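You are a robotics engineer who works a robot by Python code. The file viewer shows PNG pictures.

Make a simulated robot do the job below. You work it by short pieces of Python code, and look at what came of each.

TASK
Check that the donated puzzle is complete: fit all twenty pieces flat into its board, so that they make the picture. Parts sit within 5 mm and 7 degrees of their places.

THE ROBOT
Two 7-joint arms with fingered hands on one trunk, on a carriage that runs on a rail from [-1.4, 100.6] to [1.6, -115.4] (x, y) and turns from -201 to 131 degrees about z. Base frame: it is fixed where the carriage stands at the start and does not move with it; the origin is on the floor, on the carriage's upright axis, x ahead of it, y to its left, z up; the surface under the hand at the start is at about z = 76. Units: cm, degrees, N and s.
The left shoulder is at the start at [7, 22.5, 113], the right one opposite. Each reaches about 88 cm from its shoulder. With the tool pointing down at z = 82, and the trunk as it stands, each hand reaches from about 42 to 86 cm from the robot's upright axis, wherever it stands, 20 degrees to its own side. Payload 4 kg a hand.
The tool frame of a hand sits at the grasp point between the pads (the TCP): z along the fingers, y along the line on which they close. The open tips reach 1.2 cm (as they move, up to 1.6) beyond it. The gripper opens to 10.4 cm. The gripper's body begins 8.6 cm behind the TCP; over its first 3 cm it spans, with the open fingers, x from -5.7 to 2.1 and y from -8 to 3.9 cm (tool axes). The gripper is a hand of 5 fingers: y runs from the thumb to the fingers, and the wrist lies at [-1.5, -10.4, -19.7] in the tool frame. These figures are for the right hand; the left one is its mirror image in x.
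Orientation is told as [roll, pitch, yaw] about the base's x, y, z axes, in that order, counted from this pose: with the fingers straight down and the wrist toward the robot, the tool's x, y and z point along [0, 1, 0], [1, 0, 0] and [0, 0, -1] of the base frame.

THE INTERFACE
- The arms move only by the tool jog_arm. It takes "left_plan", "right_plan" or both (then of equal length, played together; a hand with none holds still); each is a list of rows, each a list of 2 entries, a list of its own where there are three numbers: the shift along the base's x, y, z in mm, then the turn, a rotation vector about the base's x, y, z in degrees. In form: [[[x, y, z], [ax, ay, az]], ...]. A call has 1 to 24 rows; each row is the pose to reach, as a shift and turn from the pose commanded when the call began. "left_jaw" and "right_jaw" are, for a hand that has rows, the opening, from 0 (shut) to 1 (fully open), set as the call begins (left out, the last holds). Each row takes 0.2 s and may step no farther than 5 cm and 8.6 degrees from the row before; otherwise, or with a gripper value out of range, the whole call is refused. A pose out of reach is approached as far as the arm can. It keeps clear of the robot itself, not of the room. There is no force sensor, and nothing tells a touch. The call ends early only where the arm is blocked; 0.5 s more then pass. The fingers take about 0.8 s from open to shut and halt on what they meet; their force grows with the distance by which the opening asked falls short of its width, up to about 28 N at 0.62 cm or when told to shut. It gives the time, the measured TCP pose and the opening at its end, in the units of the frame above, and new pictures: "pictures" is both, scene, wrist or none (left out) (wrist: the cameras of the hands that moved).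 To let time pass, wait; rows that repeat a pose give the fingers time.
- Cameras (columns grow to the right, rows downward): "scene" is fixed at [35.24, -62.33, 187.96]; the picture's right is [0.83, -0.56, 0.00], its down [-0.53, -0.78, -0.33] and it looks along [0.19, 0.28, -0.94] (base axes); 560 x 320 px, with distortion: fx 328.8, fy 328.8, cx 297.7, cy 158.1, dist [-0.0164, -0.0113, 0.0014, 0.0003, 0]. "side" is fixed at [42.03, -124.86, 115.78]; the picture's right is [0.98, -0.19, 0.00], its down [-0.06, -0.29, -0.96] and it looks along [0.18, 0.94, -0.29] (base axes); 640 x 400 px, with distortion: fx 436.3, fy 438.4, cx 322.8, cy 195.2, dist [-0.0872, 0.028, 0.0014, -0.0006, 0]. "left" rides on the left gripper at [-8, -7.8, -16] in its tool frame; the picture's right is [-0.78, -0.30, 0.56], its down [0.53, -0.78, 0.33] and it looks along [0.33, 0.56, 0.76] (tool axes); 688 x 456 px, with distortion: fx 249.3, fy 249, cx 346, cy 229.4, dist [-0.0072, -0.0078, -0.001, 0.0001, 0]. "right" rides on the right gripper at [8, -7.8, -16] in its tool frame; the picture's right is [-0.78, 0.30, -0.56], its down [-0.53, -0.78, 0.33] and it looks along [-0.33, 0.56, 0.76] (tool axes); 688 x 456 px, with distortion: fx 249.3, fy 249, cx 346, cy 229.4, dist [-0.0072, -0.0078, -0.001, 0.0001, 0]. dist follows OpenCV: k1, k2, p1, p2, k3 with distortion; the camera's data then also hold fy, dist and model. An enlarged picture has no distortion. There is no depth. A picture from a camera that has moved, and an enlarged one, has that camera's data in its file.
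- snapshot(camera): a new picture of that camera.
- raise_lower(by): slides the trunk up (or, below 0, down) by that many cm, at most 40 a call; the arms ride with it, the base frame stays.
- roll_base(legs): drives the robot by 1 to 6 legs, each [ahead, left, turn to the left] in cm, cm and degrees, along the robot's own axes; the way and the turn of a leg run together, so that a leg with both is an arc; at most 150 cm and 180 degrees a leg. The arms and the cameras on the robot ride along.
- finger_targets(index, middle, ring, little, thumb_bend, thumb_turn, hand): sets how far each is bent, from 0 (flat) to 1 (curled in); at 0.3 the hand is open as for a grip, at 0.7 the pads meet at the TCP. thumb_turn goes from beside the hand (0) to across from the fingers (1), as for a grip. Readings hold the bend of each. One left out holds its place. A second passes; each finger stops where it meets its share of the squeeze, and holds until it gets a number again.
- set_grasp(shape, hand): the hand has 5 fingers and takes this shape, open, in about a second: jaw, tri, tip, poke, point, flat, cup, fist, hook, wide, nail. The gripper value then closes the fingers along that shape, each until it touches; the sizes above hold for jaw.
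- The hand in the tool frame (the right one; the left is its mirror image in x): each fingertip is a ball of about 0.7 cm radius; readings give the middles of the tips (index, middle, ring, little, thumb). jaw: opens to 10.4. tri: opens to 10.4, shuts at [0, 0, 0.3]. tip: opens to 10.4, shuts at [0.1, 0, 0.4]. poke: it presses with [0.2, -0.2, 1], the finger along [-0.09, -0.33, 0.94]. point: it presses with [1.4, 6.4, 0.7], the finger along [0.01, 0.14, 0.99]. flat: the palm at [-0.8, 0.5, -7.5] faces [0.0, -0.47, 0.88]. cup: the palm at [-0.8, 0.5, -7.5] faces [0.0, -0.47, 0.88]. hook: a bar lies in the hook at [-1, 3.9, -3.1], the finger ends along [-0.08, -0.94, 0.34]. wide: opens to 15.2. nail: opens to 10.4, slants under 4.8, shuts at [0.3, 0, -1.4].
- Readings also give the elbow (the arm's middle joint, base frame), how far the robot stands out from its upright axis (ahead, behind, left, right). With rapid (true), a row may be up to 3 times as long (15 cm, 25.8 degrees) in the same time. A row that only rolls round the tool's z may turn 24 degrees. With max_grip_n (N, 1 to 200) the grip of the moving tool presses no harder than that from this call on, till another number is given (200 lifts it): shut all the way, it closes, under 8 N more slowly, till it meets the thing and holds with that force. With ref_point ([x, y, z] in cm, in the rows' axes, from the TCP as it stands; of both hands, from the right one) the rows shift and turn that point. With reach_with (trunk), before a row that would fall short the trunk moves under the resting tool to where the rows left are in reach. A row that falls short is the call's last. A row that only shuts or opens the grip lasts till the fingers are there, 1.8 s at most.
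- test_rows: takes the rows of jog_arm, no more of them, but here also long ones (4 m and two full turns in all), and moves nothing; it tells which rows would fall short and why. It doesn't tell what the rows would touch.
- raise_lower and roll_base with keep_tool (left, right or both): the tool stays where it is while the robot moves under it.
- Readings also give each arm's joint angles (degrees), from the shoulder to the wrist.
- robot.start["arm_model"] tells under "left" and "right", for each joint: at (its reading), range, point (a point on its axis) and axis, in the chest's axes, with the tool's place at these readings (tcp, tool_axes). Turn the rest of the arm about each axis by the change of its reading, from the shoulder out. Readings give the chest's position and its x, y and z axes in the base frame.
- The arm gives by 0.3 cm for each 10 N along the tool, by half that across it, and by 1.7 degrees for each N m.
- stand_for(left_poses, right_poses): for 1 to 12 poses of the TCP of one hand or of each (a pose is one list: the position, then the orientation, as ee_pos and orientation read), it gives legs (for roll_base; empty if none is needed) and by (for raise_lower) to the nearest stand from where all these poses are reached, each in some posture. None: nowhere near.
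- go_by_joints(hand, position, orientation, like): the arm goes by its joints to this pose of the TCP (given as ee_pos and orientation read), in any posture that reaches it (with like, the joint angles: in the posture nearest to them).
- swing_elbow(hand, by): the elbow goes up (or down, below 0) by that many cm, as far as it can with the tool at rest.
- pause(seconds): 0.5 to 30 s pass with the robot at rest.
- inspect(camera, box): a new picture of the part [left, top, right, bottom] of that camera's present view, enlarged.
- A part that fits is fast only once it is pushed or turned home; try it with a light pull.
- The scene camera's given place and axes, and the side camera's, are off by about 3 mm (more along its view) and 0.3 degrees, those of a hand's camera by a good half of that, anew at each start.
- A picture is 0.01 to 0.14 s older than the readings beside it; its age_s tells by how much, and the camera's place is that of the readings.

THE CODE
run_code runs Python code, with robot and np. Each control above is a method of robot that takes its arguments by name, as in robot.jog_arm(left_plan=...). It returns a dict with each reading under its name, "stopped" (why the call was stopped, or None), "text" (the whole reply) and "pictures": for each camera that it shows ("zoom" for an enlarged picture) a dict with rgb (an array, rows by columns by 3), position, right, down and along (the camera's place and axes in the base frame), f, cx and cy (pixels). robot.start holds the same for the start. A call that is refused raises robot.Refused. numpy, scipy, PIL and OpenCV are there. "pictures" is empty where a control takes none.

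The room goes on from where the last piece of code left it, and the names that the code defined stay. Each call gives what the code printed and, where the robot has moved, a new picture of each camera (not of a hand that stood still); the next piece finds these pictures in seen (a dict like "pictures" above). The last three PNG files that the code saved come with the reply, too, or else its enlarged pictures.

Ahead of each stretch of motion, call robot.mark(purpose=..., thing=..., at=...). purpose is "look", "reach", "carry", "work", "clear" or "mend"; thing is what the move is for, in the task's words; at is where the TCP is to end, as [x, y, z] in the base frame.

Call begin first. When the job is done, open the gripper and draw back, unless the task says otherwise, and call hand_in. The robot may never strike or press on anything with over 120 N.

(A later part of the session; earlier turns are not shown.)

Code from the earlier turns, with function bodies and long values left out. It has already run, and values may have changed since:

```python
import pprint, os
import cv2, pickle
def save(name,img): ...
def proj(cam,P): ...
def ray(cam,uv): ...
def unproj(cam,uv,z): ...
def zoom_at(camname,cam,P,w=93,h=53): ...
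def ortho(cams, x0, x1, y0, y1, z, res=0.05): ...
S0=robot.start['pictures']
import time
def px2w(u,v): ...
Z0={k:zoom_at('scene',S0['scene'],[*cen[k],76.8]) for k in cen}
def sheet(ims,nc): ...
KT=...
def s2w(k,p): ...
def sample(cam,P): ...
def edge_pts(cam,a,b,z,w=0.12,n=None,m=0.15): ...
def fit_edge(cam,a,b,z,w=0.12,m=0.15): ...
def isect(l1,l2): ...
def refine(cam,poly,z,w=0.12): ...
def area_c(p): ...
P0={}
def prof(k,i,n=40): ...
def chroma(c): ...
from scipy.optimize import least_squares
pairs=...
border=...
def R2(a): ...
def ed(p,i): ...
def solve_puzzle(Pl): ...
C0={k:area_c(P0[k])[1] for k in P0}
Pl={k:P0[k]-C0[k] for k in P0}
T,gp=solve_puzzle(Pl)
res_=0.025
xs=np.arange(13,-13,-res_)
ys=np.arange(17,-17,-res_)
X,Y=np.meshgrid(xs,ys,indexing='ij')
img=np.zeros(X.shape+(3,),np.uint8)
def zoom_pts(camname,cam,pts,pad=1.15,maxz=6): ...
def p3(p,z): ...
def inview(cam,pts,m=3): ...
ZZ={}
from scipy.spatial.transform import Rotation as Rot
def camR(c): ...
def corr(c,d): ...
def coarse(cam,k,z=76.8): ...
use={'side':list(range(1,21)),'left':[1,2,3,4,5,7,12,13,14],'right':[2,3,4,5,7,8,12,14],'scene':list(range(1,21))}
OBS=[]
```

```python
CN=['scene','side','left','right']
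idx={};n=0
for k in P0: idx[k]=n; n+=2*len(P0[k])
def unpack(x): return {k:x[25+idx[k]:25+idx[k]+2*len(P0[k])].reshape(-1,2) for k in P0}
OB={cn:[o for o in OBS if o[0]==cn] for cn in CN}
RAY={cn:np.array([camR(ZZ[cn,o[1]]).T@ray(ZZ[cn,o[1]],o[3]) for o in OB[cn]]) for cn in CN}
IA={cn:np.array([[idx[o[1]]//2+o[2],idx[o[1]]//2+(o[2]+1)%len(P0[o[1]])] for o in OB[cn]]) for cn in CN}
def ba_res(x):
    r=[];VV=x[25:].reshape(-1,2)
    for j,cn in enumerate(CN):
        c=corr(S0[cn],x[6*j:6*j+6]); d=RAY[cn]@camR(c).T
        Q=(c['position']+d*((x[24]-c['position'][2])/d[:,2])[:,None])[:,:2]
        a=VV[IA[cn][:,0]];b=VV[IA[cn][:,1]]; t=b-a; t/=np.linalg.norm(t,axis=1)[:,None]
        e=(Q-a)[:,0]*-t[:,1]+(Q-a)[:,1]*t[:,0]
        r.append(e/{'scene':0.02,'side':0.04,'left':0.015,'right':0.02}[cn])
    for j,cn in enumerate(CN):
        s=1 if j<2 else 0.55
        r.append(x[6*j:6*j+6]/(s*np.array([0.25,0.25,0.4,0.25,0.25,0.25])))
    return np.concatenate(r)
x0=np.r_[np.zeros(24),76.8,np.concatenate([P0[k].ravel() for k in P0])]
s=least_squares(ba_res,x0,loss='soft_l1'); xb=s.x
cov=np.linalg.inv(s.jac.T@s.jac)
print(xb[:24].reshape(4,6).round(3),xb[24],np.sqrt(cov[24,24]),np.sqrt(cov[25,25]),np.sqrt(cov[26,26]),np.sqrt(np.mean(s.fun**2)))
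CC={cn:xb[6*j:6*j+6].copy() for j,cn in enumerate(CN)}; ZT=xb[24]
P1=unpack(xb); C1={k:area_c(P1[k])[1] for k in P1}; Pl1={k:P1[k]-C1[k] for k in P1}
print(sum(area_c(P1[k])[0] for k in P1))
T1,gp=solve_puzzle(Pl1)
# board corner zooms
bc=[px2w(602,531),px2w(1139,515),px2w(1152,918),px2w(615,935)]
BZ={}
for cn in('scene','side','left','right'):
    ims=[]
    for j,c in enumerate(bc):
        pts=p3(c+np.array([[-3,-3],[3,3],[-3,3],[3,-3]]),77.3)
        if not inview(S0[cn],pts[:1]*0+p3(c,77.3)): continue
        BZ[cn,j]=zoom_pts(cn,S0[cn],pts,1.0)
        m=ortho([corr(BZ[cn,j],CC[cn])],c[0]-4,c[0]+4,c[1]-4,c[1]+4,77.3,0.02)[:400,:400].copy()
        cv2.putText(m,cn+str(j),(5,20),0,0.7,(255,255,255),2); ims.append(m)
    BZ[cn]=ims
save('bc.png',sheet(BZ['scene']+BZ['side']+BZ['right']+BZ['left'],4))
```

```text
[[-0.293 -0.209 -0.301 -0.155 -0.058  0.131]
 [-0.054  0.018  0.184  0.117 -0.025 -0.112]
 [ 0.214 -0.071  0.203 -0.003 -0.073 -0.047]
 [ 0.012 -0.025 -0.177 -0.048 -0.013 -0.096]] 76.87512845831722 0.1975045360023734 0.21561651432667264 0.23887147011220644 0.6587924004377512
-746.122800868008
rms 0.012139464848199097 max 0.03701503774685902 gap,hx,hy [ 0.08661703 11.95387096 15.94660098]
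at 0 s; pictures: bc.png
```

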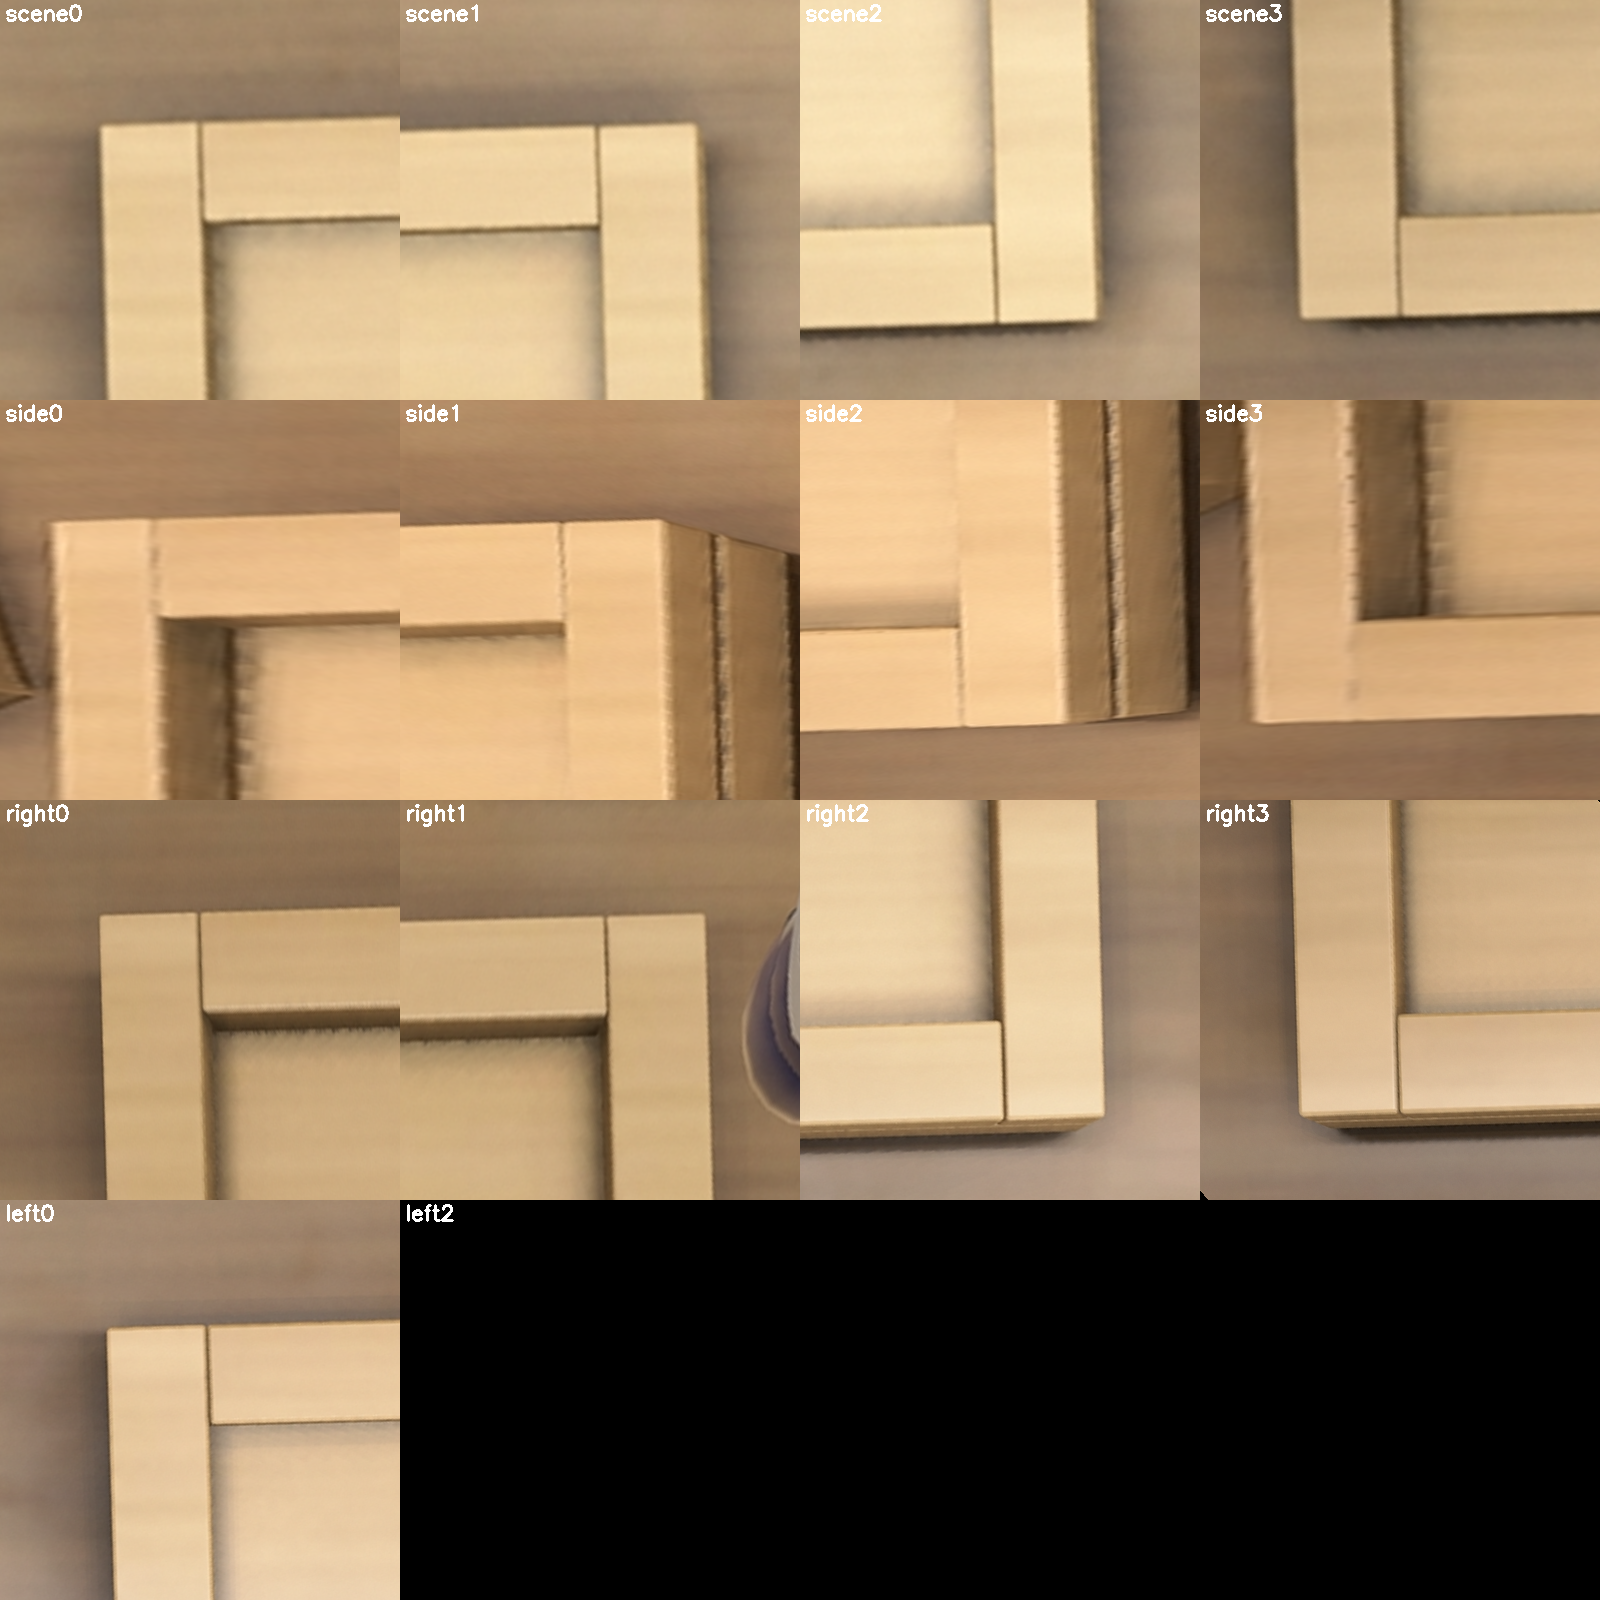

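```python
def tri(lines):
    A=np.zeros((3,3));b=np.zeros(3)
    for o,d in lines:
        d=d/np.linalg.norm(d); Mx=np.eye(3)-np.outer(d,d); A+=Mx; b+=Mx@o
    p=np.linalg.solve(A,b); return p,[np.linalg.norm(np.cross(p-o,d/np.linalg.norm(d))).round(3) for o,d in lines]
cams0={cn:corr(S0[cn],CC[cn]) for cn in CN}
inner=[{'scene':(203,220),'side':(158,218),'right':(201,210),'left':(210,222)},{'scene':(199,226),'side':(164,221),'right':(206,214)},{'scene':(194,225),'side':(159,226),'right':(203,220)},{'scene':(199,215),'side':(154,219),'right':(198,213)}]
outer=[{'scene':(101,126),'side':(52,122),'right':(100,115),'left':(108,129)},{'scene':(296,124),'side':(263,119),'right':(304,113)},{'scene':(298,319),'side':(262,323),'right':(304,314)},{'scene':(101,318),'side':(54,322),'right':(100,314)}]
for L in(inner,outer):
    pts=[]
    for j,dd in enumerate(L):
        ls=[(cams0[cn]['position'],np.array([bc[j][0]+4-0.02*v,bc[j][1]+4-0.02*u,77.3])-cams0[cn]['position']) for cn,(u,v) in dd.items()]
        p,r=tri(ls); pts.append(p); print(p.round(3),r)
    pts=np.array(pts); e=np.roll(pts,-1,0)-pts; print(np.linalg.norm(e,axis=1).round(3),np.degrees(np.arctan2(e[:,1],e[:,0])).round(2),pts.mean(0))
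    if L is inner: BI=pts
# heights from side view on the vertical at the outer corner 2
o=cams0['side']['position']; c2=pts[2]
for u,v in((262,323),(314,317),(387,310)):
    d=np.array([bc[2][0]+4-0.02*v,bc[2][1]+4-0.02*u,77.3])-o; print('z',(o+d*(c2[1]-o[1])/d[1]).round(3))
# knob tops
def kray(k):
    uv=proj(Z0[k],p3(s2w(k,KT[k]),76.8)); c=corr(Z0[k],CC['scene']); return c['position'],ray(c,uv)
sideK={4:(948,120),5:(1276,110),6:(97,431),7:(345,422),8:(661,427),9:(981,432),10:(1277,444),17:(385,1062),18:(684,1049),19:(963,1074),20:(1283,1069)}
for k,(u,v) in sideK.items():
    P=np.array([C0[k][0]+6-0.04*(v%300),C0[k][1]+6-0.04*(u%300),76.8]); c=corr(ZZ['side',k],CC['side'])
    p,r=tri([kray(k),(c['position'],ray(c,proj(ZZ['side',k],P)))]); print(k,(p-p3(C1[k],ZT)).round(2),r)
```

```text
[ 58.651 -15.313  77.658] [np.float64(0.021), np.float64(0.028), np.float64(0.02), np.float64(0.022)]
[ 59.512 -47.351  77.656] [np.float64(0.019), np.float64(0.004), np.float64(0.016)]
[ 35.436 -48.045  77.666] [np.float64(0.017), np.float64(0.028), np.float64(0.01)]
[ 34.583 -16.013  77.653] [np.float64(0.023), np.float64(0.011), np.float64(0.027)]
[32.05  24.086 32.044 24.079] [ -88.46 -178.35   91.53    1.67] [ 47.04565616 -31.68072157  77.65839269]
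[ 60.519 -13.3    77.683] [np.float64(0.016), np.float64(0.01), np.float64(0.007), np.float64(0.006)]
[ 61.539 -49.292  77.644] [np.float64(0.008), np.float64(0.005), np.float64(0.007)]
[ 33.551 -50.085  77.656] [np.float64(0.034), np.float64(0.016), np.float64(0.033)]
[ 32.55  -14.078  77.677] [np.float64(0.005), np.float64(0.004), np.float64(0.005)]
[36.007 27.999 36.021 27.979] [ -88.38 -178.38   91.59    1.59] [ 47.03969643 -31.6887934   77.66477475]
z [ 33.542 -50.085  77.67 ]
z [ 33.544 -50.085  77.137]
z [ 33.518 -50.085  76.364]
4 [-0.1   0.31  1.79] [np.float64(0.001), np.float64(0.001)]
5 [ 0.15 -0.33  1.82] [np.float64(0.006), np.float64(0.006)]
6 [-0.34 -0.43  1.79] [np.float64(0.016), np.float64(0.016)]
7 [ 0.3  -0.02  1.79] [np.float64(0.007), np.float64(0.007)]
8 [0.1  0.13 1.79] [np.float64(0.01), np.float64(0.01)]
9 [ 0.08 -0.26  1.79] [np.float64(0.036), np.float64(0.036)]
10 [-0.32  0.48  1.82] [np.float64(0.002), np.float64(0.002)]
17 [-0.34 -0.54  1.8 ] [np.float64(0.021), np.float64(0.021)]
18 [0.26 0.07 1.78] [np.float64(0.003), np.float64(0.003)]
19 [-0.16  0.2   1.84] [np.float64(0.026), np.float64(0.026)]
20 [0.02 0.01 1.8 ] [np.float64(0.006), np.float64(0.006)]
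at 0 s; pictures: none, as the robot has not moved
```

```python
AM=robot.start['arm_model']
def rodr(a,t):
    K=np.array([[0,-a[2],a[1]],[a[2],0,-a[0]],[-a[1],a[0],0]]); return np.eye(3)+np.sin(t)*K+(1-np.cos(t))*K@K
class Arm:
    def __init__(s,h):
        m=AM[h]; s.h=h; s.q0=np.array(m['at']); s.ax=np.array(m['axis']); s.ax/=np.linalg.norm(s.ax,axis=1)[:,None]; s.pt=np.array(m['point']); s.rg=np.array(m['range']); s.tcp=np.array(m['tcp']); s.R0=np.array(m['tool_axes']).T
    def fk(s,q,full=False):
        R=np.eye(3);t=np.zeros(3);A=[];Pp=[]
        for i in range(7):
            A.append(R@s.ax[i]);Pp.append(R@s.pt[i]+t)
            Ri=rodr(s.ax[i],np.radians(q[i]-s.q0[i])); t=t+R@(s.pt[i]-Ri@s.pt[i]); R=R@Ri
        p=R@s.tcp+t; Rt=R@s.R0
        return (p,Rt,np.array(A),np.array(Pp)) if full else (p,Rt)
    def ik(s,p,Rt,q,it=40,mg=3):
        q=np.array(q,float); mid=s.rg.mean(1); half=(s.rg[:,1]-s.rg[:,0])/2
        for n in range(it):
            pp,RR,A,Pp=s.fk(q,True); e=np.r_[(p-pp)/30,Rot.from_matrix(Rt@RR.T).as_rotvec()]
            J=np.r_[np.cross(A,pp-Pp).T/30,A.T]; Ji=J.T@np.linalg.inv(J@J.T+1e-4*np.eye(6))
            u=(q-mid)/half; g=-u**7*0.3
            dq=Ji@e+((np.eye(7)-Ji@J)@g if n<it-6 else 0); dq*=min(1,0.25/np.abs(dq).max().clip(1e-9))
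            q=np.clip(q+np.degrees(dq),s.rg[:,0]+mg,s.rg[:,1]-mg)
        pp,RR=s.fk(q); return q,np.linalg.norm(p-pp)+30*np.linalg.norm(Rot.from_matrix(Rt@RR.T).as_rotvec())
ARM={h:Arm(h) for h in('left','right')}
RD=np.array([[0,1,0],[1,0,0],[0,0,-1.]]).T
def Rz(d): return Rot.from_euler('z',d,degrees=True).as_matrix()
def Rtool(o): return Rot.from_euler('xyz',o,degrees=True).as_matrix()@RD
BC=BI.mean(0)[:2]; BTH=np.radians(1.6)
KN={}
for k in P1:
    o,d=kray(k); KN[k]=(o+d*(ZT+1.8-o[2])/d[2])[:2]-C1[k]
def tgt(k): return R2(BTH)@T1[k][:2]+BC, T1[k][2]+BTH
for k in P1:
    c,th=tgt(k); print(k,(C1[k]+KN[k]).round(1),(c+R2(th)@KN[k]).round(1),np.degrees(th).round(1),'knob off',np.linalg.norm(KN[k]).round(2))
def yawrange(h,P,stand):
    by,hd,cz=stand; Rb=Rz(hd); pc=Rb.T@(np.array(P)-[0,by,cz]); A=ARM[h]; sg=1 if h=='right' else -1
    best=None
    for y0 in(20*sg+hd,50*sg+hd,-10*sg+hd):
        q,e=A.ik(pc,Rb.T@Rtool([0,0,y0]),[30,40,30*sg,80,60*sg,-70,20],60)
        if e<0.1: best=(y0,q);break
    if best is None: return None
    out=[]
    for d in(-10,10):
        y,q=best
        while abs(y)<270:
            q2,e=A.ik(pc,Rb.T@Rtool([0,0,y+d]),q,14)
            if e>0.15: break
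            y+=d;q=q2
        out.append(y)
    return out
t=time.time()
for st in((-30,0,113),(-30,0,125)):
    print(st)
    for k in P1:
        h='left' if C1[k][1]>-25 else 'right'; c,th=tgt(k)
        print(k,h,yawrange(h,[*(C1[k]+KN[k]),78.5],st),yawrange(h,[*(c+R2(th)@KN[k]),79.6],st),np.degrees(th).round())
print(time.time()-t)
```

```text
1 [76.4  9.9] [ 50.  -31.3] -131.0 knob off 0.09
2 [74.5 -3.3] [ 50.7 -37.8] -124.4 knob off 0.47
3 [ 78.  -19.1] [ 50.1 -25.3] -115.8 knob off 0.17
4 [ 78.9 -38. ] [ 37.8 -19.2] 180.9 knob off 0.33
5 [ 81.5 -49.8] [ 44.1 -38.3] 159.6 knob off 0.36
6 [ 75.4 -65.7] [ 37.4 -25.8] 71.4 knob off 0.54
7 [ 68.1 -29.5] [ 55.7 -30.8] 101.6 knob off 0.31
8 [ 68.8 -47.6] [ 45.2 -31.1] 2.1 knob off 0.17
9 [ 65.8 -56.8] [ 49.5 -44.2] 170.0 knob off 0.29
10 [ 63.4 -70.5] [ 38.3 -37.3] -106.7 knob off 0.57
11 [63.3  9.2] [ 56.  -24.2] -12.9 knob off 0.47
12 [59.7 -4.1] [ 44.  -19.1] -26.3 knob off 0.51
13 [51.3 10.3] [ 44.2 -44.9] 165.6 knob off 0.06
14 [48.6 -0.5] [ 55.5 -38.4] -178.3 knob off 0.67
15 [40.8 12. ] [ 38.7 -31.1] 83.9 knob off 0.49
16 [37.8 -5.5] [ 48.7 -19.6] -45.5 knob off 0.27
17 [ 49.1 -57.3] [ 54.8 -18.9] 19.6 knob off 0.63
18 [ 48.  -68.5] [ 43.1 -25.5] -67.8 knob off 0.27
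19 [ 36.5 -57.7] [ 38.6 -44.6] -51.4 knob off 0.25
20 [ 37.  -68.3] [ 55.8 -44.7] 167.9 knob off 0.01
(-30, 0, 113)
1 left [-20, 60] [-230, 40] -131.0
2 left [-50, 80] [-200, 20] -124.0
3 left [-40, 40] [-230, 50] -116.0
4 right [-20, 30] [-10, 250] 181.0
5 right [-20, 10] [-10, 250] 160.0
6 right [-70, 30] [-20, 270] 71.0
7 right [-60, 90] [-30, 200] 102.0
8 right [-100, 90] [-10, 240] 2.0
9 right [-130, 100] [-30, 230] 170.0
10 right [-140, 90] [-50, 270] -107.0
11 left [-90, 140] [-210, 60] -13.0
12 left [-180, 110] [-250, 60] -26.0
13 left [-180, 70] [-180, 10] 166.0
14 left [-210, 50] [-150, 80] -178.0
15 left [-200, 70] [-260, 30] 84.0
16 left [-250, -10] [-230, 60] -46.0
17 right [-50, 210] [-60, 140] 20.0
18 right [-60, 190] [-30, 250] -68.0
19 right [10, 240] [-60, 260] -51.0
20 right [-120, 210] [-40, 210] 168.0
(-30, 0, 125)
1 left None [-210, 70] -131.0
2 left [-30, 50] [-150, 60] -124.0
3 left None [-220, 80] -116.0
4 right None [-40, 220] 181.0
5 right None [-80, 240] 160.0
6 right [-40, 0] [-50, 260] 71.0
7 right [-40, 70] [-100, 140] 102.0
8 right [-80, 70] [-70, 240] 2.0
9 right [-100, 80] [-100, 220] 170.0
10 right [-110, 60] [-80, 260] -107.0
11 left [-70, 110] [-160, 90] -13.0
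12 left [-120, 140] [-240, 90] -26.0
13 left [-170, 210] [-160, 40] 166.0
14 left [-200, 140] [-120, 60] -178.0
15 left [-190, 240] [-260, 60] 84.0
16 left [-250, 110] [-220, 90] -46.0
17 right [-130, 200] [-50, 120] 20.0
18 right [-220, 180] [-60, 240] -68.0
19 right [-120, 240] [-90, 260] -51.0
20 right [-140, 210] [-110, 190] 168.0
28.899595499038696
at 0 s; pictures: none, as the robot has not moved
```

```python
a=robot.inspect(camera='scene',box=[280,0,560,160])['pictures']['zoom']
b=robot.inspect(camera='side',box=[280,60,640,285])['pictures']['zoom']
wa,wb=corr(a,CC['scene']),corr(b,CC['side'])
c=robot.inspect(camera='scene',box=[280,160,560,320])['pictures']['zoom']; wc=corr(c,CC['scene'])
save('w1.png',cv2.resize(np.r_[a['rgb'],c['rgb']],None,fx=2,fy=2)); save('w2.png',cv2.resize(b['rgb'],None,fx=2,fy=2))
print(a['rgb'].shape,b['rgb'].shape,c['rgb'].shape)
```

```text
(318, 560, 3) (397, 640, 3) (318, 560, 3)
at 0 s; pictures: w1.png, w2.png
```

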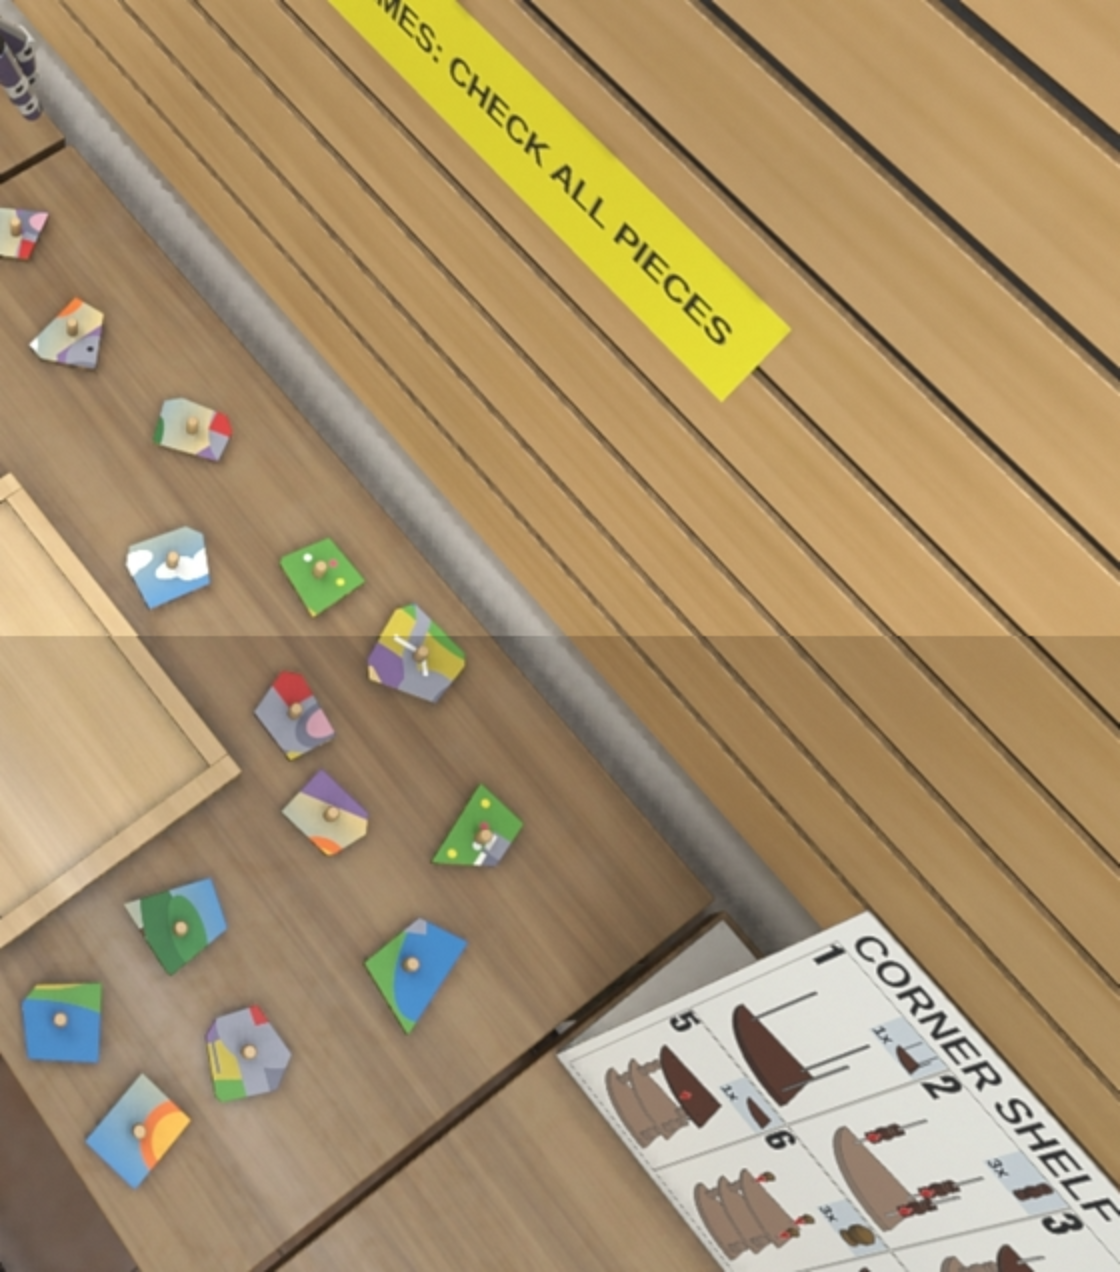

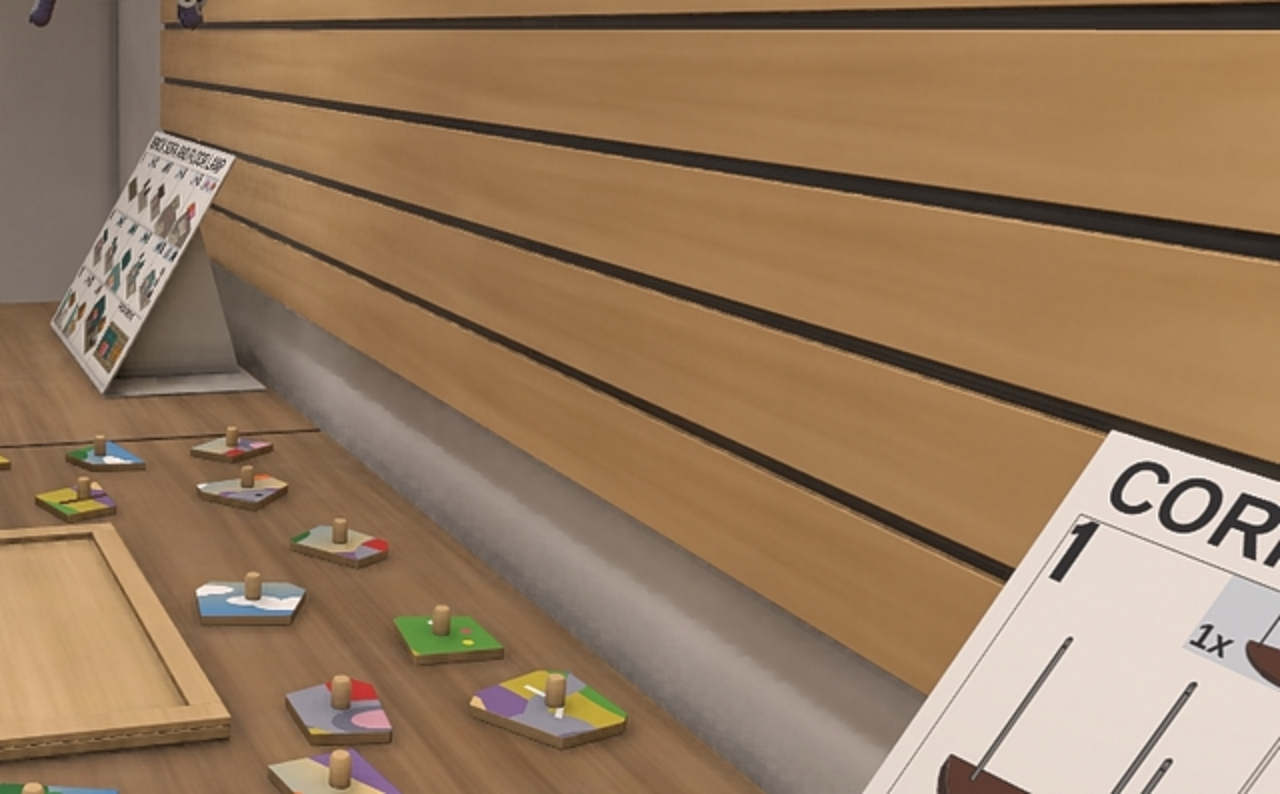

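```python
def plane(c,a,b):
    n=np.cross(ray(c,np.array(a)/2),ray(c,np.array(b)/2)); n/=np.linalg.norm(n); return n,n@c['position']
n1,d1=plane(wa,(20,0),(565,635)); n2,d2=plane(wb,(215,258),(925,693))
for y in(10,-30,-70): print('slat bottom',y,np.linalg.solve(np.array([n1,n2,[0,1,0]]),[d1,d2,y]).round(1))
print('poster top',tri([(wc['position'],ray(wc,np.array([868,911-636])/2)),(wb['position'],ray(wb,np.array([1112,430])/2))]))
print('poster foot',unproj(wc,np.array([557,1055-636])/2,76.3), 'left poster foot',unproj(wb,np.array([104,392])/2,76.2))
order=[4,6,15,10,19,12,18,8,5,13,16,3,1,2,9,17,11,7,14,20]
hand={k:('left' if C1[k][1]>-25 else 'right') for k in P1}
t=time.time()
for st,ks in(((-32,15,113),order[:10]),((-26,-12,113),order[10:])):
    print(st)
    for k in ks:
        h=hand[k]; c,th=tgt(k)
        print(k,h,yawrange(h,[*(C1[k]+KN[k]),78.5],st),yawrange(h,[*(c+R2(th)@KN[k]),79.6],st),np.degrees(th).round())
```

```text
slat bottom 10 [88.9 10.  86.4]
slat bottom -30 [ 88.9 -30.   86.5]
slat bottom -70 [ 88.9 -70.   86.6]
poster top (array([ 83.98529418, -82.88697265, 102.61532234]), [np.float64(0.066), np.float64(0.066)])
poster foot [ 69.1474626  -83.18375918  76.3       ] left poster foot [68.22252962 36.92240819 76.2       ]
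(-32, 15, 113)
4 right [-55, 65] [-15, 275] 181.0
6 right [-105, 65] [-25, 275] 71.0
15 left [-185, 65] [-245, 25] 84.0
10 right [-85, 135] [65, 275] -107.0
19 right [45, 255] [65, 275] -51.0
12 left [-105, 105] [-225, 55] -26.0
18 right [-245, 205] [5, 265] -68.0
8 right [-135, 125] [5, 265] 2.0
5 right [-65, 45] [-5, 265] 160.0
13 left [-145, 185] [-135, 15] 166.0
(-26, -12, 113)
16 left [-272, -52] [-242, 18] -46.0
3 left [-62, 58] [-242, 48] -116.0
1 left [-52, 88] [-242, 38] -131.0
2 left [-82, 98] [-232, 28] -124.0
9 right [-102, 68] [-42, 208] 170.0
17 right [-52, 198] [-42, 118] 20.0
11 left [-152, 78] [-222, 58] -13.0
7 right [-42, 68] [-102, 138] 102.0
14 left [-222, 38] [-182, 28] -178.0
20 right [-62, 198] [-52, 168] 168.0
at 0 s; pictures: none, as the robot has not moved
```

```python
print(os.cpu_count())
def ikb(A,p,Rt,q,it,mg):
    # batched IK: p (n,3), Rt (n,3,3), q (n,7)
    n=len(p); mid=A.rg.mean(1); half=(A.rg[:,1]-A.rg[:,0])/2; lo=A.rg[:,0]+mg; hi=A.rg[:,1]-mg; lo=lo.copy(); lo[3]=max(lo[3],2*mg+4)
    q=q.copy()
    for m in range(it+1):
        R=np.tile(np.eye(3),(n,1,1)); t=np.zeros((n,3)); Ax=[];Pp=[]
        for i in range(7):
            Ax.append(R@A.ax[i]); Pp.append(R@A.pt[i]+t)
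            Ri=Rot.from_rotvec(np.radians(q[:,i]-A.q0[i])[:,None]*A.ax[i]).as_matrix()
            t=t+np.einsum('nij,nj->ni',R,A.pt[i]-Ri@A.pt[i]); R=R@Ri
        pp=R@A.tcp+t; RR=R@A.R0; Ax=np.stack(Ax,1);Pp=np.stack(Pp,1)
        e=np.c_[(p-pp)/30,Rot.from_matrix(Rt@RR.transpose(0,2,1)).as_rotvec()]
        if m==it: return q,30*np.linalg.norm(e,axis=1)
        J=np.concatenate([np.cross(Ax,pp[:,None]-Pp)/30,Ax],2).transpose(0,2,1)
        Ji=J.transpose(0,2,1)@np.linalg.inv(J@J.transpose(0,2,1)+1e-4*np.eye(6))
        g=-((q-mid)/half)**7*0.4*(m<it-5)
        dq=np.einsum('nij,nj->ni',Ji,e)+np.einsum('nij,nj->ni',np.eye(7)-Ji@J,g)
        dq*=np.minimum(1,0.25/np.abs(dq).max(1).clip(1e-9))[:,None]; q=np.clip(q+np.degrees(dq),lo,hi)
def ranges(h,Ps,stands,mg=10):
    A=ARM[h]; sg=1 if h=='right' else -1
    PP=[];HD=[]
    for by,hd,cz in stands:
        for P in Ps: PP.append(Rz(hd).T@(np.array(P)-[0,by,cz])); HD.append(hd)
    PP=np.array(PP);HD=np.array(HD,float); n=len(PP)
    RT=lambda y: Rot.from_euler('z',y[:,None],degrees=True).as_matrix()@RD
    y0=np.full(n,np.nan); q0=np.tile([30,40,30*sg,80,60*sg,-70,20.],(n,1)); qs=q0.copy()
    for y in(30,60,0,90):
        q,e=ikb(A,PP,RT(np.full(n,y*sg*1.)),q0,50,mg); m=(e<0.15)&np.isnan(y0); y0[m]=y*sg; qs[m]=q[m]
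    out=[]
    for d in(-10,10):
        y=np.nan_to_num(y0); q=qs.copy(); live=~np.isnan(y0)
        for _ in range(24):
            ii=np.where(live)[0]
            if not len(ii): break
            q2,e=ikb(A,PP[ii],RT(y[ii]+d),q[ii],14,mg); ok=e<0.2
            y[ii[ok]]+=d; q[ii[ok]]=q2[ok]; live[ii[~ok]]=False
        out.append(np.where(np.isnan(y0),np.nan,y+HD))
    return np.stack(out,1).reshape(len(stands),len(Ps),2)
stands=[(y,hd,z) for y in(-22,-30,-38) for hd in(-20,-10,0,10,20) for z in(113,119,125)]
Ps=[[*(C1[k]+KN[k]),78.5] for k in range(1,21)]+[[*(tgt(k)[0]+R2(tgt(k)[1])@KN[k]),79.6] for k in range(1,21)]
t=time.time(); RG={h:ranges(h,Ps,stands) for h in ARM}; print(time.time()-t)
def slack(h,si,k):
    a=RG[h][si,k-1].copy(); b=RG[h][si,k+19]; r=(np.degrees(tgt(k)[1])+180)%360-180
    if np.isnan(a).any() or np.isnan(b).any(): return -99
    return max(min(a[1],b[1]-rr)-max(a[0],b[0]-rr) for rr in([r] if abs(r)<150 else [r,r-360*np.sign(r)]))
for si,st in enumerate(stands):
    print(st,' '.join('%4d'%slack(hand[k],si,k) for k in order))
print(order)
```

```text
2
27.37065052986145
(-22, -20, 113)  -99  -99  126  -76  168  166   52   62  -99   65   70  140  160  155   70  100  172   18   38   37
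(-22, -20, 119)  -99  -99  146  -46  208  266   62   60  -99  105  134  120  140  180   70  100  222  -99   71   47
(-22, -20, 125)  -99  -99  156  -46  218  276   52   20  -99  105  274   90  120  145   20   70  192  -99   88   57
(-22, -10, 113)  -99  -99  126  -86  138  196   72   72  -99   34  114   90  130  145  130  160  152   98   88   52
(-22, -10, 119)  -99  -99  136  -16  218  256  112  102  -99   34  134   70  110  125  110  160  172   78   78   82
(-22, -10, 125)  -99  -99  156  -16  228  246   92  100  -99   55  264   30   80   85  100  140  172   48   58   82
(-22, 0, 113)   60   31  126 -106  108  176   92   92  -99    4  114   30   90   75  120  200  132  158   38   62
(-22, 0, 119)   20  -99  126  -76  138  206  132  122  -99   25  164  -99   70   55  150  180  142  150   38  142
(-22, 0, 125)  -99  -99  136   -6  238  196  132  122  -99   25  244  -99  -99   35  130  200  152  108   18  132
(-22, 10, 113)  110   21  106 -116   98  146   92   72   70  -99  114  -99   10   15  120  200  142  158  -11  142
(-22, 10, 119)   90   41  126  -96  118  166  132  142   50  -99  194  -99  -99  -14  170  249  122  190  -21  152
(-22, 10, 125)   50  -99  126   13  248  166  132  152  -99  -99  184  -99  -99  -99  160  240  112  170  -99  222
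(-22, 20, 113)  150   11   96 -116   48  126   32   62  110  -99  134  -99  -99  -99  130  209   82  158  -99   72
(-22, 20, 119)  130   21  106 -106  108  136  132   92   90  -99  144  -99  -99  -99  210  249   72  238  -99  222
(-22, 20, 125)  110  -99   96  -76  158  130  142  162   70  -99  144  -99  -99  -99  190  259   52  208  -99  222
(-30, -20, 113)  -99  -99  -23  -66  168  146   92   80  -99  115  124  160  140  170   60  -99  142  -99   61   87
(-30, -20, 119)  -99  -99   36  -36  208  166  102   60  -99  245  154  140  120  170   60  -99  182  -99  131   57
(-30, -20, 125)  -99  -99  246  -36  218  276   62  -99  -99  235  274  110   90  150   20  -99  172  -99  141   57
(-30, -10, 113)  -99   30   36  -46  178  156  112   72  -99   85  124  120  110  160  140  100  142   48   41   47
(-30, -10, 119)  -99  -99  136  -16  218  256  122   92  -99   85  154  100   90  140  120   90  152   28   81   72
(-30, -10, 125)  -99  -99  136  -16  238  246  122   82  -99  195  264   60  -99  110   90   80  162   -1   71   77
(-30, 0, 113)   30   81  116  -76  128  176  102   92  -99   35  134   60   70  120  110  160  112  118   68   37
(-30, 0, 119)  -99   70  126    3  220  206  132  112  -99   35  164   30   40   95  150  170  132   98   58  122
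(-30, 0, 125)  -99  -99  136   13  248  196  142  112  -99  155  254  -99  -99   60  140  150  142   68   48  122
(-30, 10, 113)  100  101  106  -86  108  146  112  102   80  -14  134  -99  -99   45  120  190  112  148   28   32
(-30, 10, 119)   80  120  116  -66  138  176  142  142   50   35  244  -99  -99   25  190  190  122  170   18  132
(-30, 10, 125)   30   80  126   23  258  176  152  132  -99   75  244  -99  -99  -99  170  190  122  140   11  142
(-30, 20, 113)  140   41   96  -86   68  136   82   92  120  -54  154  -99  -99  -99  120  190  102  148  -51   42
(-30, 20, 119)  120  150  106  -86  118  156  142  162  100  -14  184  -99  -99  -99  230  240   92  218  -48   77
(-30, 20, 125)  100  120  106   33  168  140  152  152   80  -99  184  -99  -99  -99  200  230   72  188  -99  152
(-38, -20, 113)  -99  -99  -73  -46  178  136   62   50  -99  240  144  160  110  170   40  -99  132  -99  151   67
(-38, -20, 119)  -99  -99    6  -36  198  166   70   10  -99  245  174  140  -99  160   20  -99  152  -99  161   57
(-38, -20, 125)  -99  -99  256  -46  218  266   52  -99  -99  245  164  120  -99  130    0  -99  152  -99  221   47
(-38, -10, 113)  -99   50  -13  -36  188  136  132   92  -99  145  144  130   80  140  110  -99  102  -99   61  117
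(-38, -10, 119)  -99    0   26  -16  228  230  132   82  -99  245  174  110  -99  120  110  -99  142  -99  141   67
(-38, -10, 125)  -99  -99  136   -6  228  226  122   70  -99  245  284   70  -99  100   80  -99  142  -99  151   87
(-38, 0, 113)  -99   91   36  -16  148  176  132   92  -99  115  154   70  -99  100  110  110  102   68   51   47
(-38, 0, 119)  -99   90  116   13  220  196  142  102  -99  105  254   50  -99   80  150  100  122   38   81   77
(-38, 0, 125)  -99   50  136   13  248  196  142   92  -99  165  264  -99  -99   50  130   80  132   18   81   97
(-38, 10, 113)   49  101   96  -36  128  146  122  102   80   45  174  -99  -99   50  110  140   82  138   58   57
(-38, 10, 119)   29  130  116   33  158  176  142  122   40  125  244  -99  -99   10  190  160  112  118   41   97
(-38, 10, 125)  -99  110  116   23  268  176  162  132  -99  105  244  -99  -99  -99  160  140  100   78   51  132
(-38, 20, 113)  120  111   76  -56   98  116  122  132  120    5  164  -99  -99  -99  120  130  110  148  -18   67
(-38, 20, 119)  100  141  106   -6  148  146  152  152  100   65  224  -99  -99  -99  230  180   80  180   11   97
(-38, 20, 125)   70  140   86   53  260  140  162  152   70   35  204  -99  -99  -99  200  190   50  160   21  142
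[4, 6, 15, 10, 19, 12, 18, 8, 5, 13, 16, 3, 1, 2, 9, 17, 11, 7, 14, 20]
at 0 s; pictures: none, as the robot has not moved
```

```python
r=robot.stand_for(right_poses=[[78.9,-38,78.5,0,0,-10],[81.5,-49.8,78.5,0,0,0],[75.4,-65.7,78.5,0,0,0],[37.8,-19.2,79.6,0,0,170]]); print(r['text'])
r=robot.test_rows(right_plan=[[[100,0,0],[0,0,20]],[[500,0,-200],[0,0,20]]]); print(r)
help(robot.jog_arm)
```

```text
legs: [[0.4, -28.64, 0.0], [0.0, 0.0, 30.0]]
by: -10.0
{'stopped': None, 'text': 'right hand would fall short: row 2 (row 2: joint 1, 5 at its end (1 is at the shoulder); short by 13.4 cm and 0.0 degrees; no clear posture reaches the last pose from here; with reach_with the robot looks for a place from which the rows are in reach)\nright fingertips at the last pose, as now bent (base frame): [[87.9, -38.6, 82.5], [88.5, -40.1, 82.4], [89.1, -41.7, 82.8], [89.5, -43.2, 84.7], [77.1, -43.1, 82.6]]', 'right hand would fall short': 'row 2 (row 2: joint 1, 5 at its end (1 is at the shoulder); short by 13.4 cm and 0.0 degrees; no clear posture reaches the last pose from here; with reach_with the robot looks for a place from which the rows are in reach)', 'right fingertips at the last pose, as now bent (base frame)': [[87.9, -38.6, 82.5], [88.5, -40.1, 82.4], [89.1, -41.7, 82.8], [89.5, -43.2, 84.7], [77.1, -43.1, 82.6]], 'pictures': {}}
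Help on function call in module __main__:

call(**given)
at 0 s; pictures: scene, side
```

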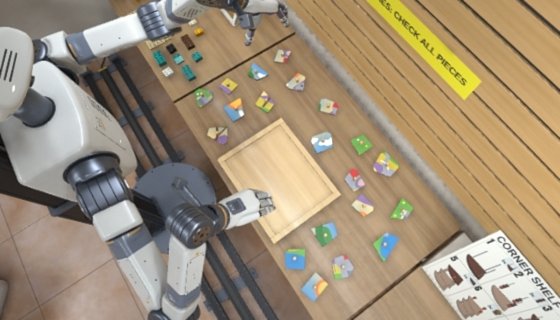

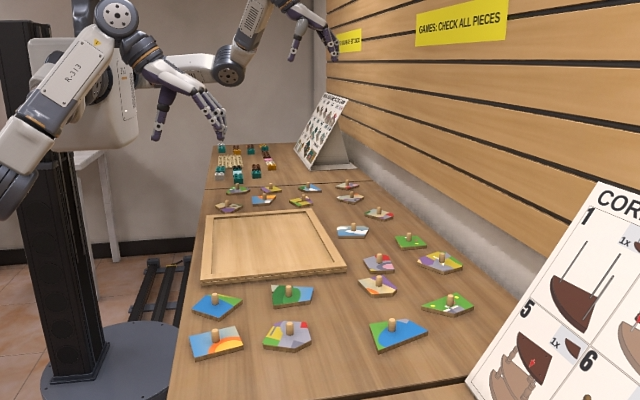

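```python
robot.mark(purpose='reach',thing='puzzle piece: near left corner (grass with flowers)',at=[78.9,-38.0,78.5])
r=robot.roll_base(legs=[[0.5,-37,0],[0,0,14]]); print(r['text'])
r=robot.raise_lower(by=4)
r=robot.set_grasp(shape='tri',hand='right'); print(r['text']); LAST=r
```

```text
time_s: 3.6
left_ee_pos: [62.5, -29.47, 116.77]
left_orientation: [0.0, 0.1, 13.8]
left_gripper_width: 10.33
left_shape: jaw
left_bend: [0.3, 0.3, 0.3, 0.3, 0.3, 0.97]
left_fingertips: [[-0.57, 5.78, 0.27], [1.12, 5.84, 0.35], [2.83, 6.0, -0.03], [4.3, 5.72, -1.86], [0.0, -5.92, 0.17]]
left_joint angles: [90.5, -10.7, -39.9, 65.1, 27.7, -112.2, 44.6]
left_elbow: [36.12, -13.43, 114.6]
right_ee_pos: [41.95, -69.66, 102.83]
right_orientation: [-0.1, 0.0, 13.8]
right_gripper_width: 10.36
right_shape: jaw
right_bend: [0.3, 0.3, 0.3, 0.3, 0.3, 0.97]
right_fingertips: [[0.54, 5.78, 0.33], [-1.04, 5.93, 0.39], [-2.84, 5.96, 0.0], [-4.32, 5.72, -1.95], [0.04, -5.88, 0.2]]
right_joint angles: [-16.8, 61.3, 61.2, 139.0, 81.9, -104.9, 23.5]
right_elbow: [16.73, -88.24, 98.67]
trunk travel left (down, up): [-62.5, 31.5]
robot x, y, heading: [0.7, -37.58, 13.8]
stands out: [69.7, 34.7, 158.8, 100.2]
chest position: [0.49, -37.43, 112.93]
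chest axes: [[0.9713, 0.2379, -0.0002], [-0.2379, 0.9713, -0.0005], [0.0, 0.0006, 1.0]]
time_s: 5.7
left_ee_pos: [62.52, -29.58, 120.93]
left_orientation: [0.0, 0.1, 13.8]
left_gripper_width: 10.33
left_shape: jaw
left_bend: [0.3, 0.3, 0.3, 0.3, 0.3, 0.97]
left_fingertips: [[-0.57, 5.78, 0.27], [1.12, 5.84, 0.35], [2.83, 6.0, -0.03], [4.3, 5.72, -1.86], [0.0, -5.92, 0.17]]
left_joint angles: [90.2, -10.7, -39.8, 65.3, 27.5, -112.2, 44.5]
left_elbow: [35.93, -13.3, 118.71]
right_ee_pos: [42.04, -69.62, 106.78]
right_orientation: [-0.1, 0.0, 13.8]
right_gripper_width: 10.2
right_shape: tri
right_bend: [0.31, 0.3, 0.92, 0.92, 0.3, 0.97]
right_fingertips: [[0.92, 5.74, 0.29], [-0.94, 5.9, 0.47], [-2.47, -0.88, -4.97], [-3.65, -0.89, -5.63], [0.04, -5.88, 0.2]]
right_joint angles: [-16.7, 61.1, 61.1, 139.0, 81.7, -105.0, 23.4]
right_elbow: [16.79, -88.2, 102.26]
trunk travel left (down, up): [-66.5, 27.5]
robot x, y, heading: [0.7, -37.59, 13.8]
stands out: [69.7, 34.7, 158.8, 100.2]
chest position: [0.61, -37.47, 117.06]
chest axes: [[0.9712, 0.2381, 0.0], [-0.2381, 0.9712, 0.0], [0.0, 0.0, 1.0]]
at 6 s; pictures: scene, right, left, side
```

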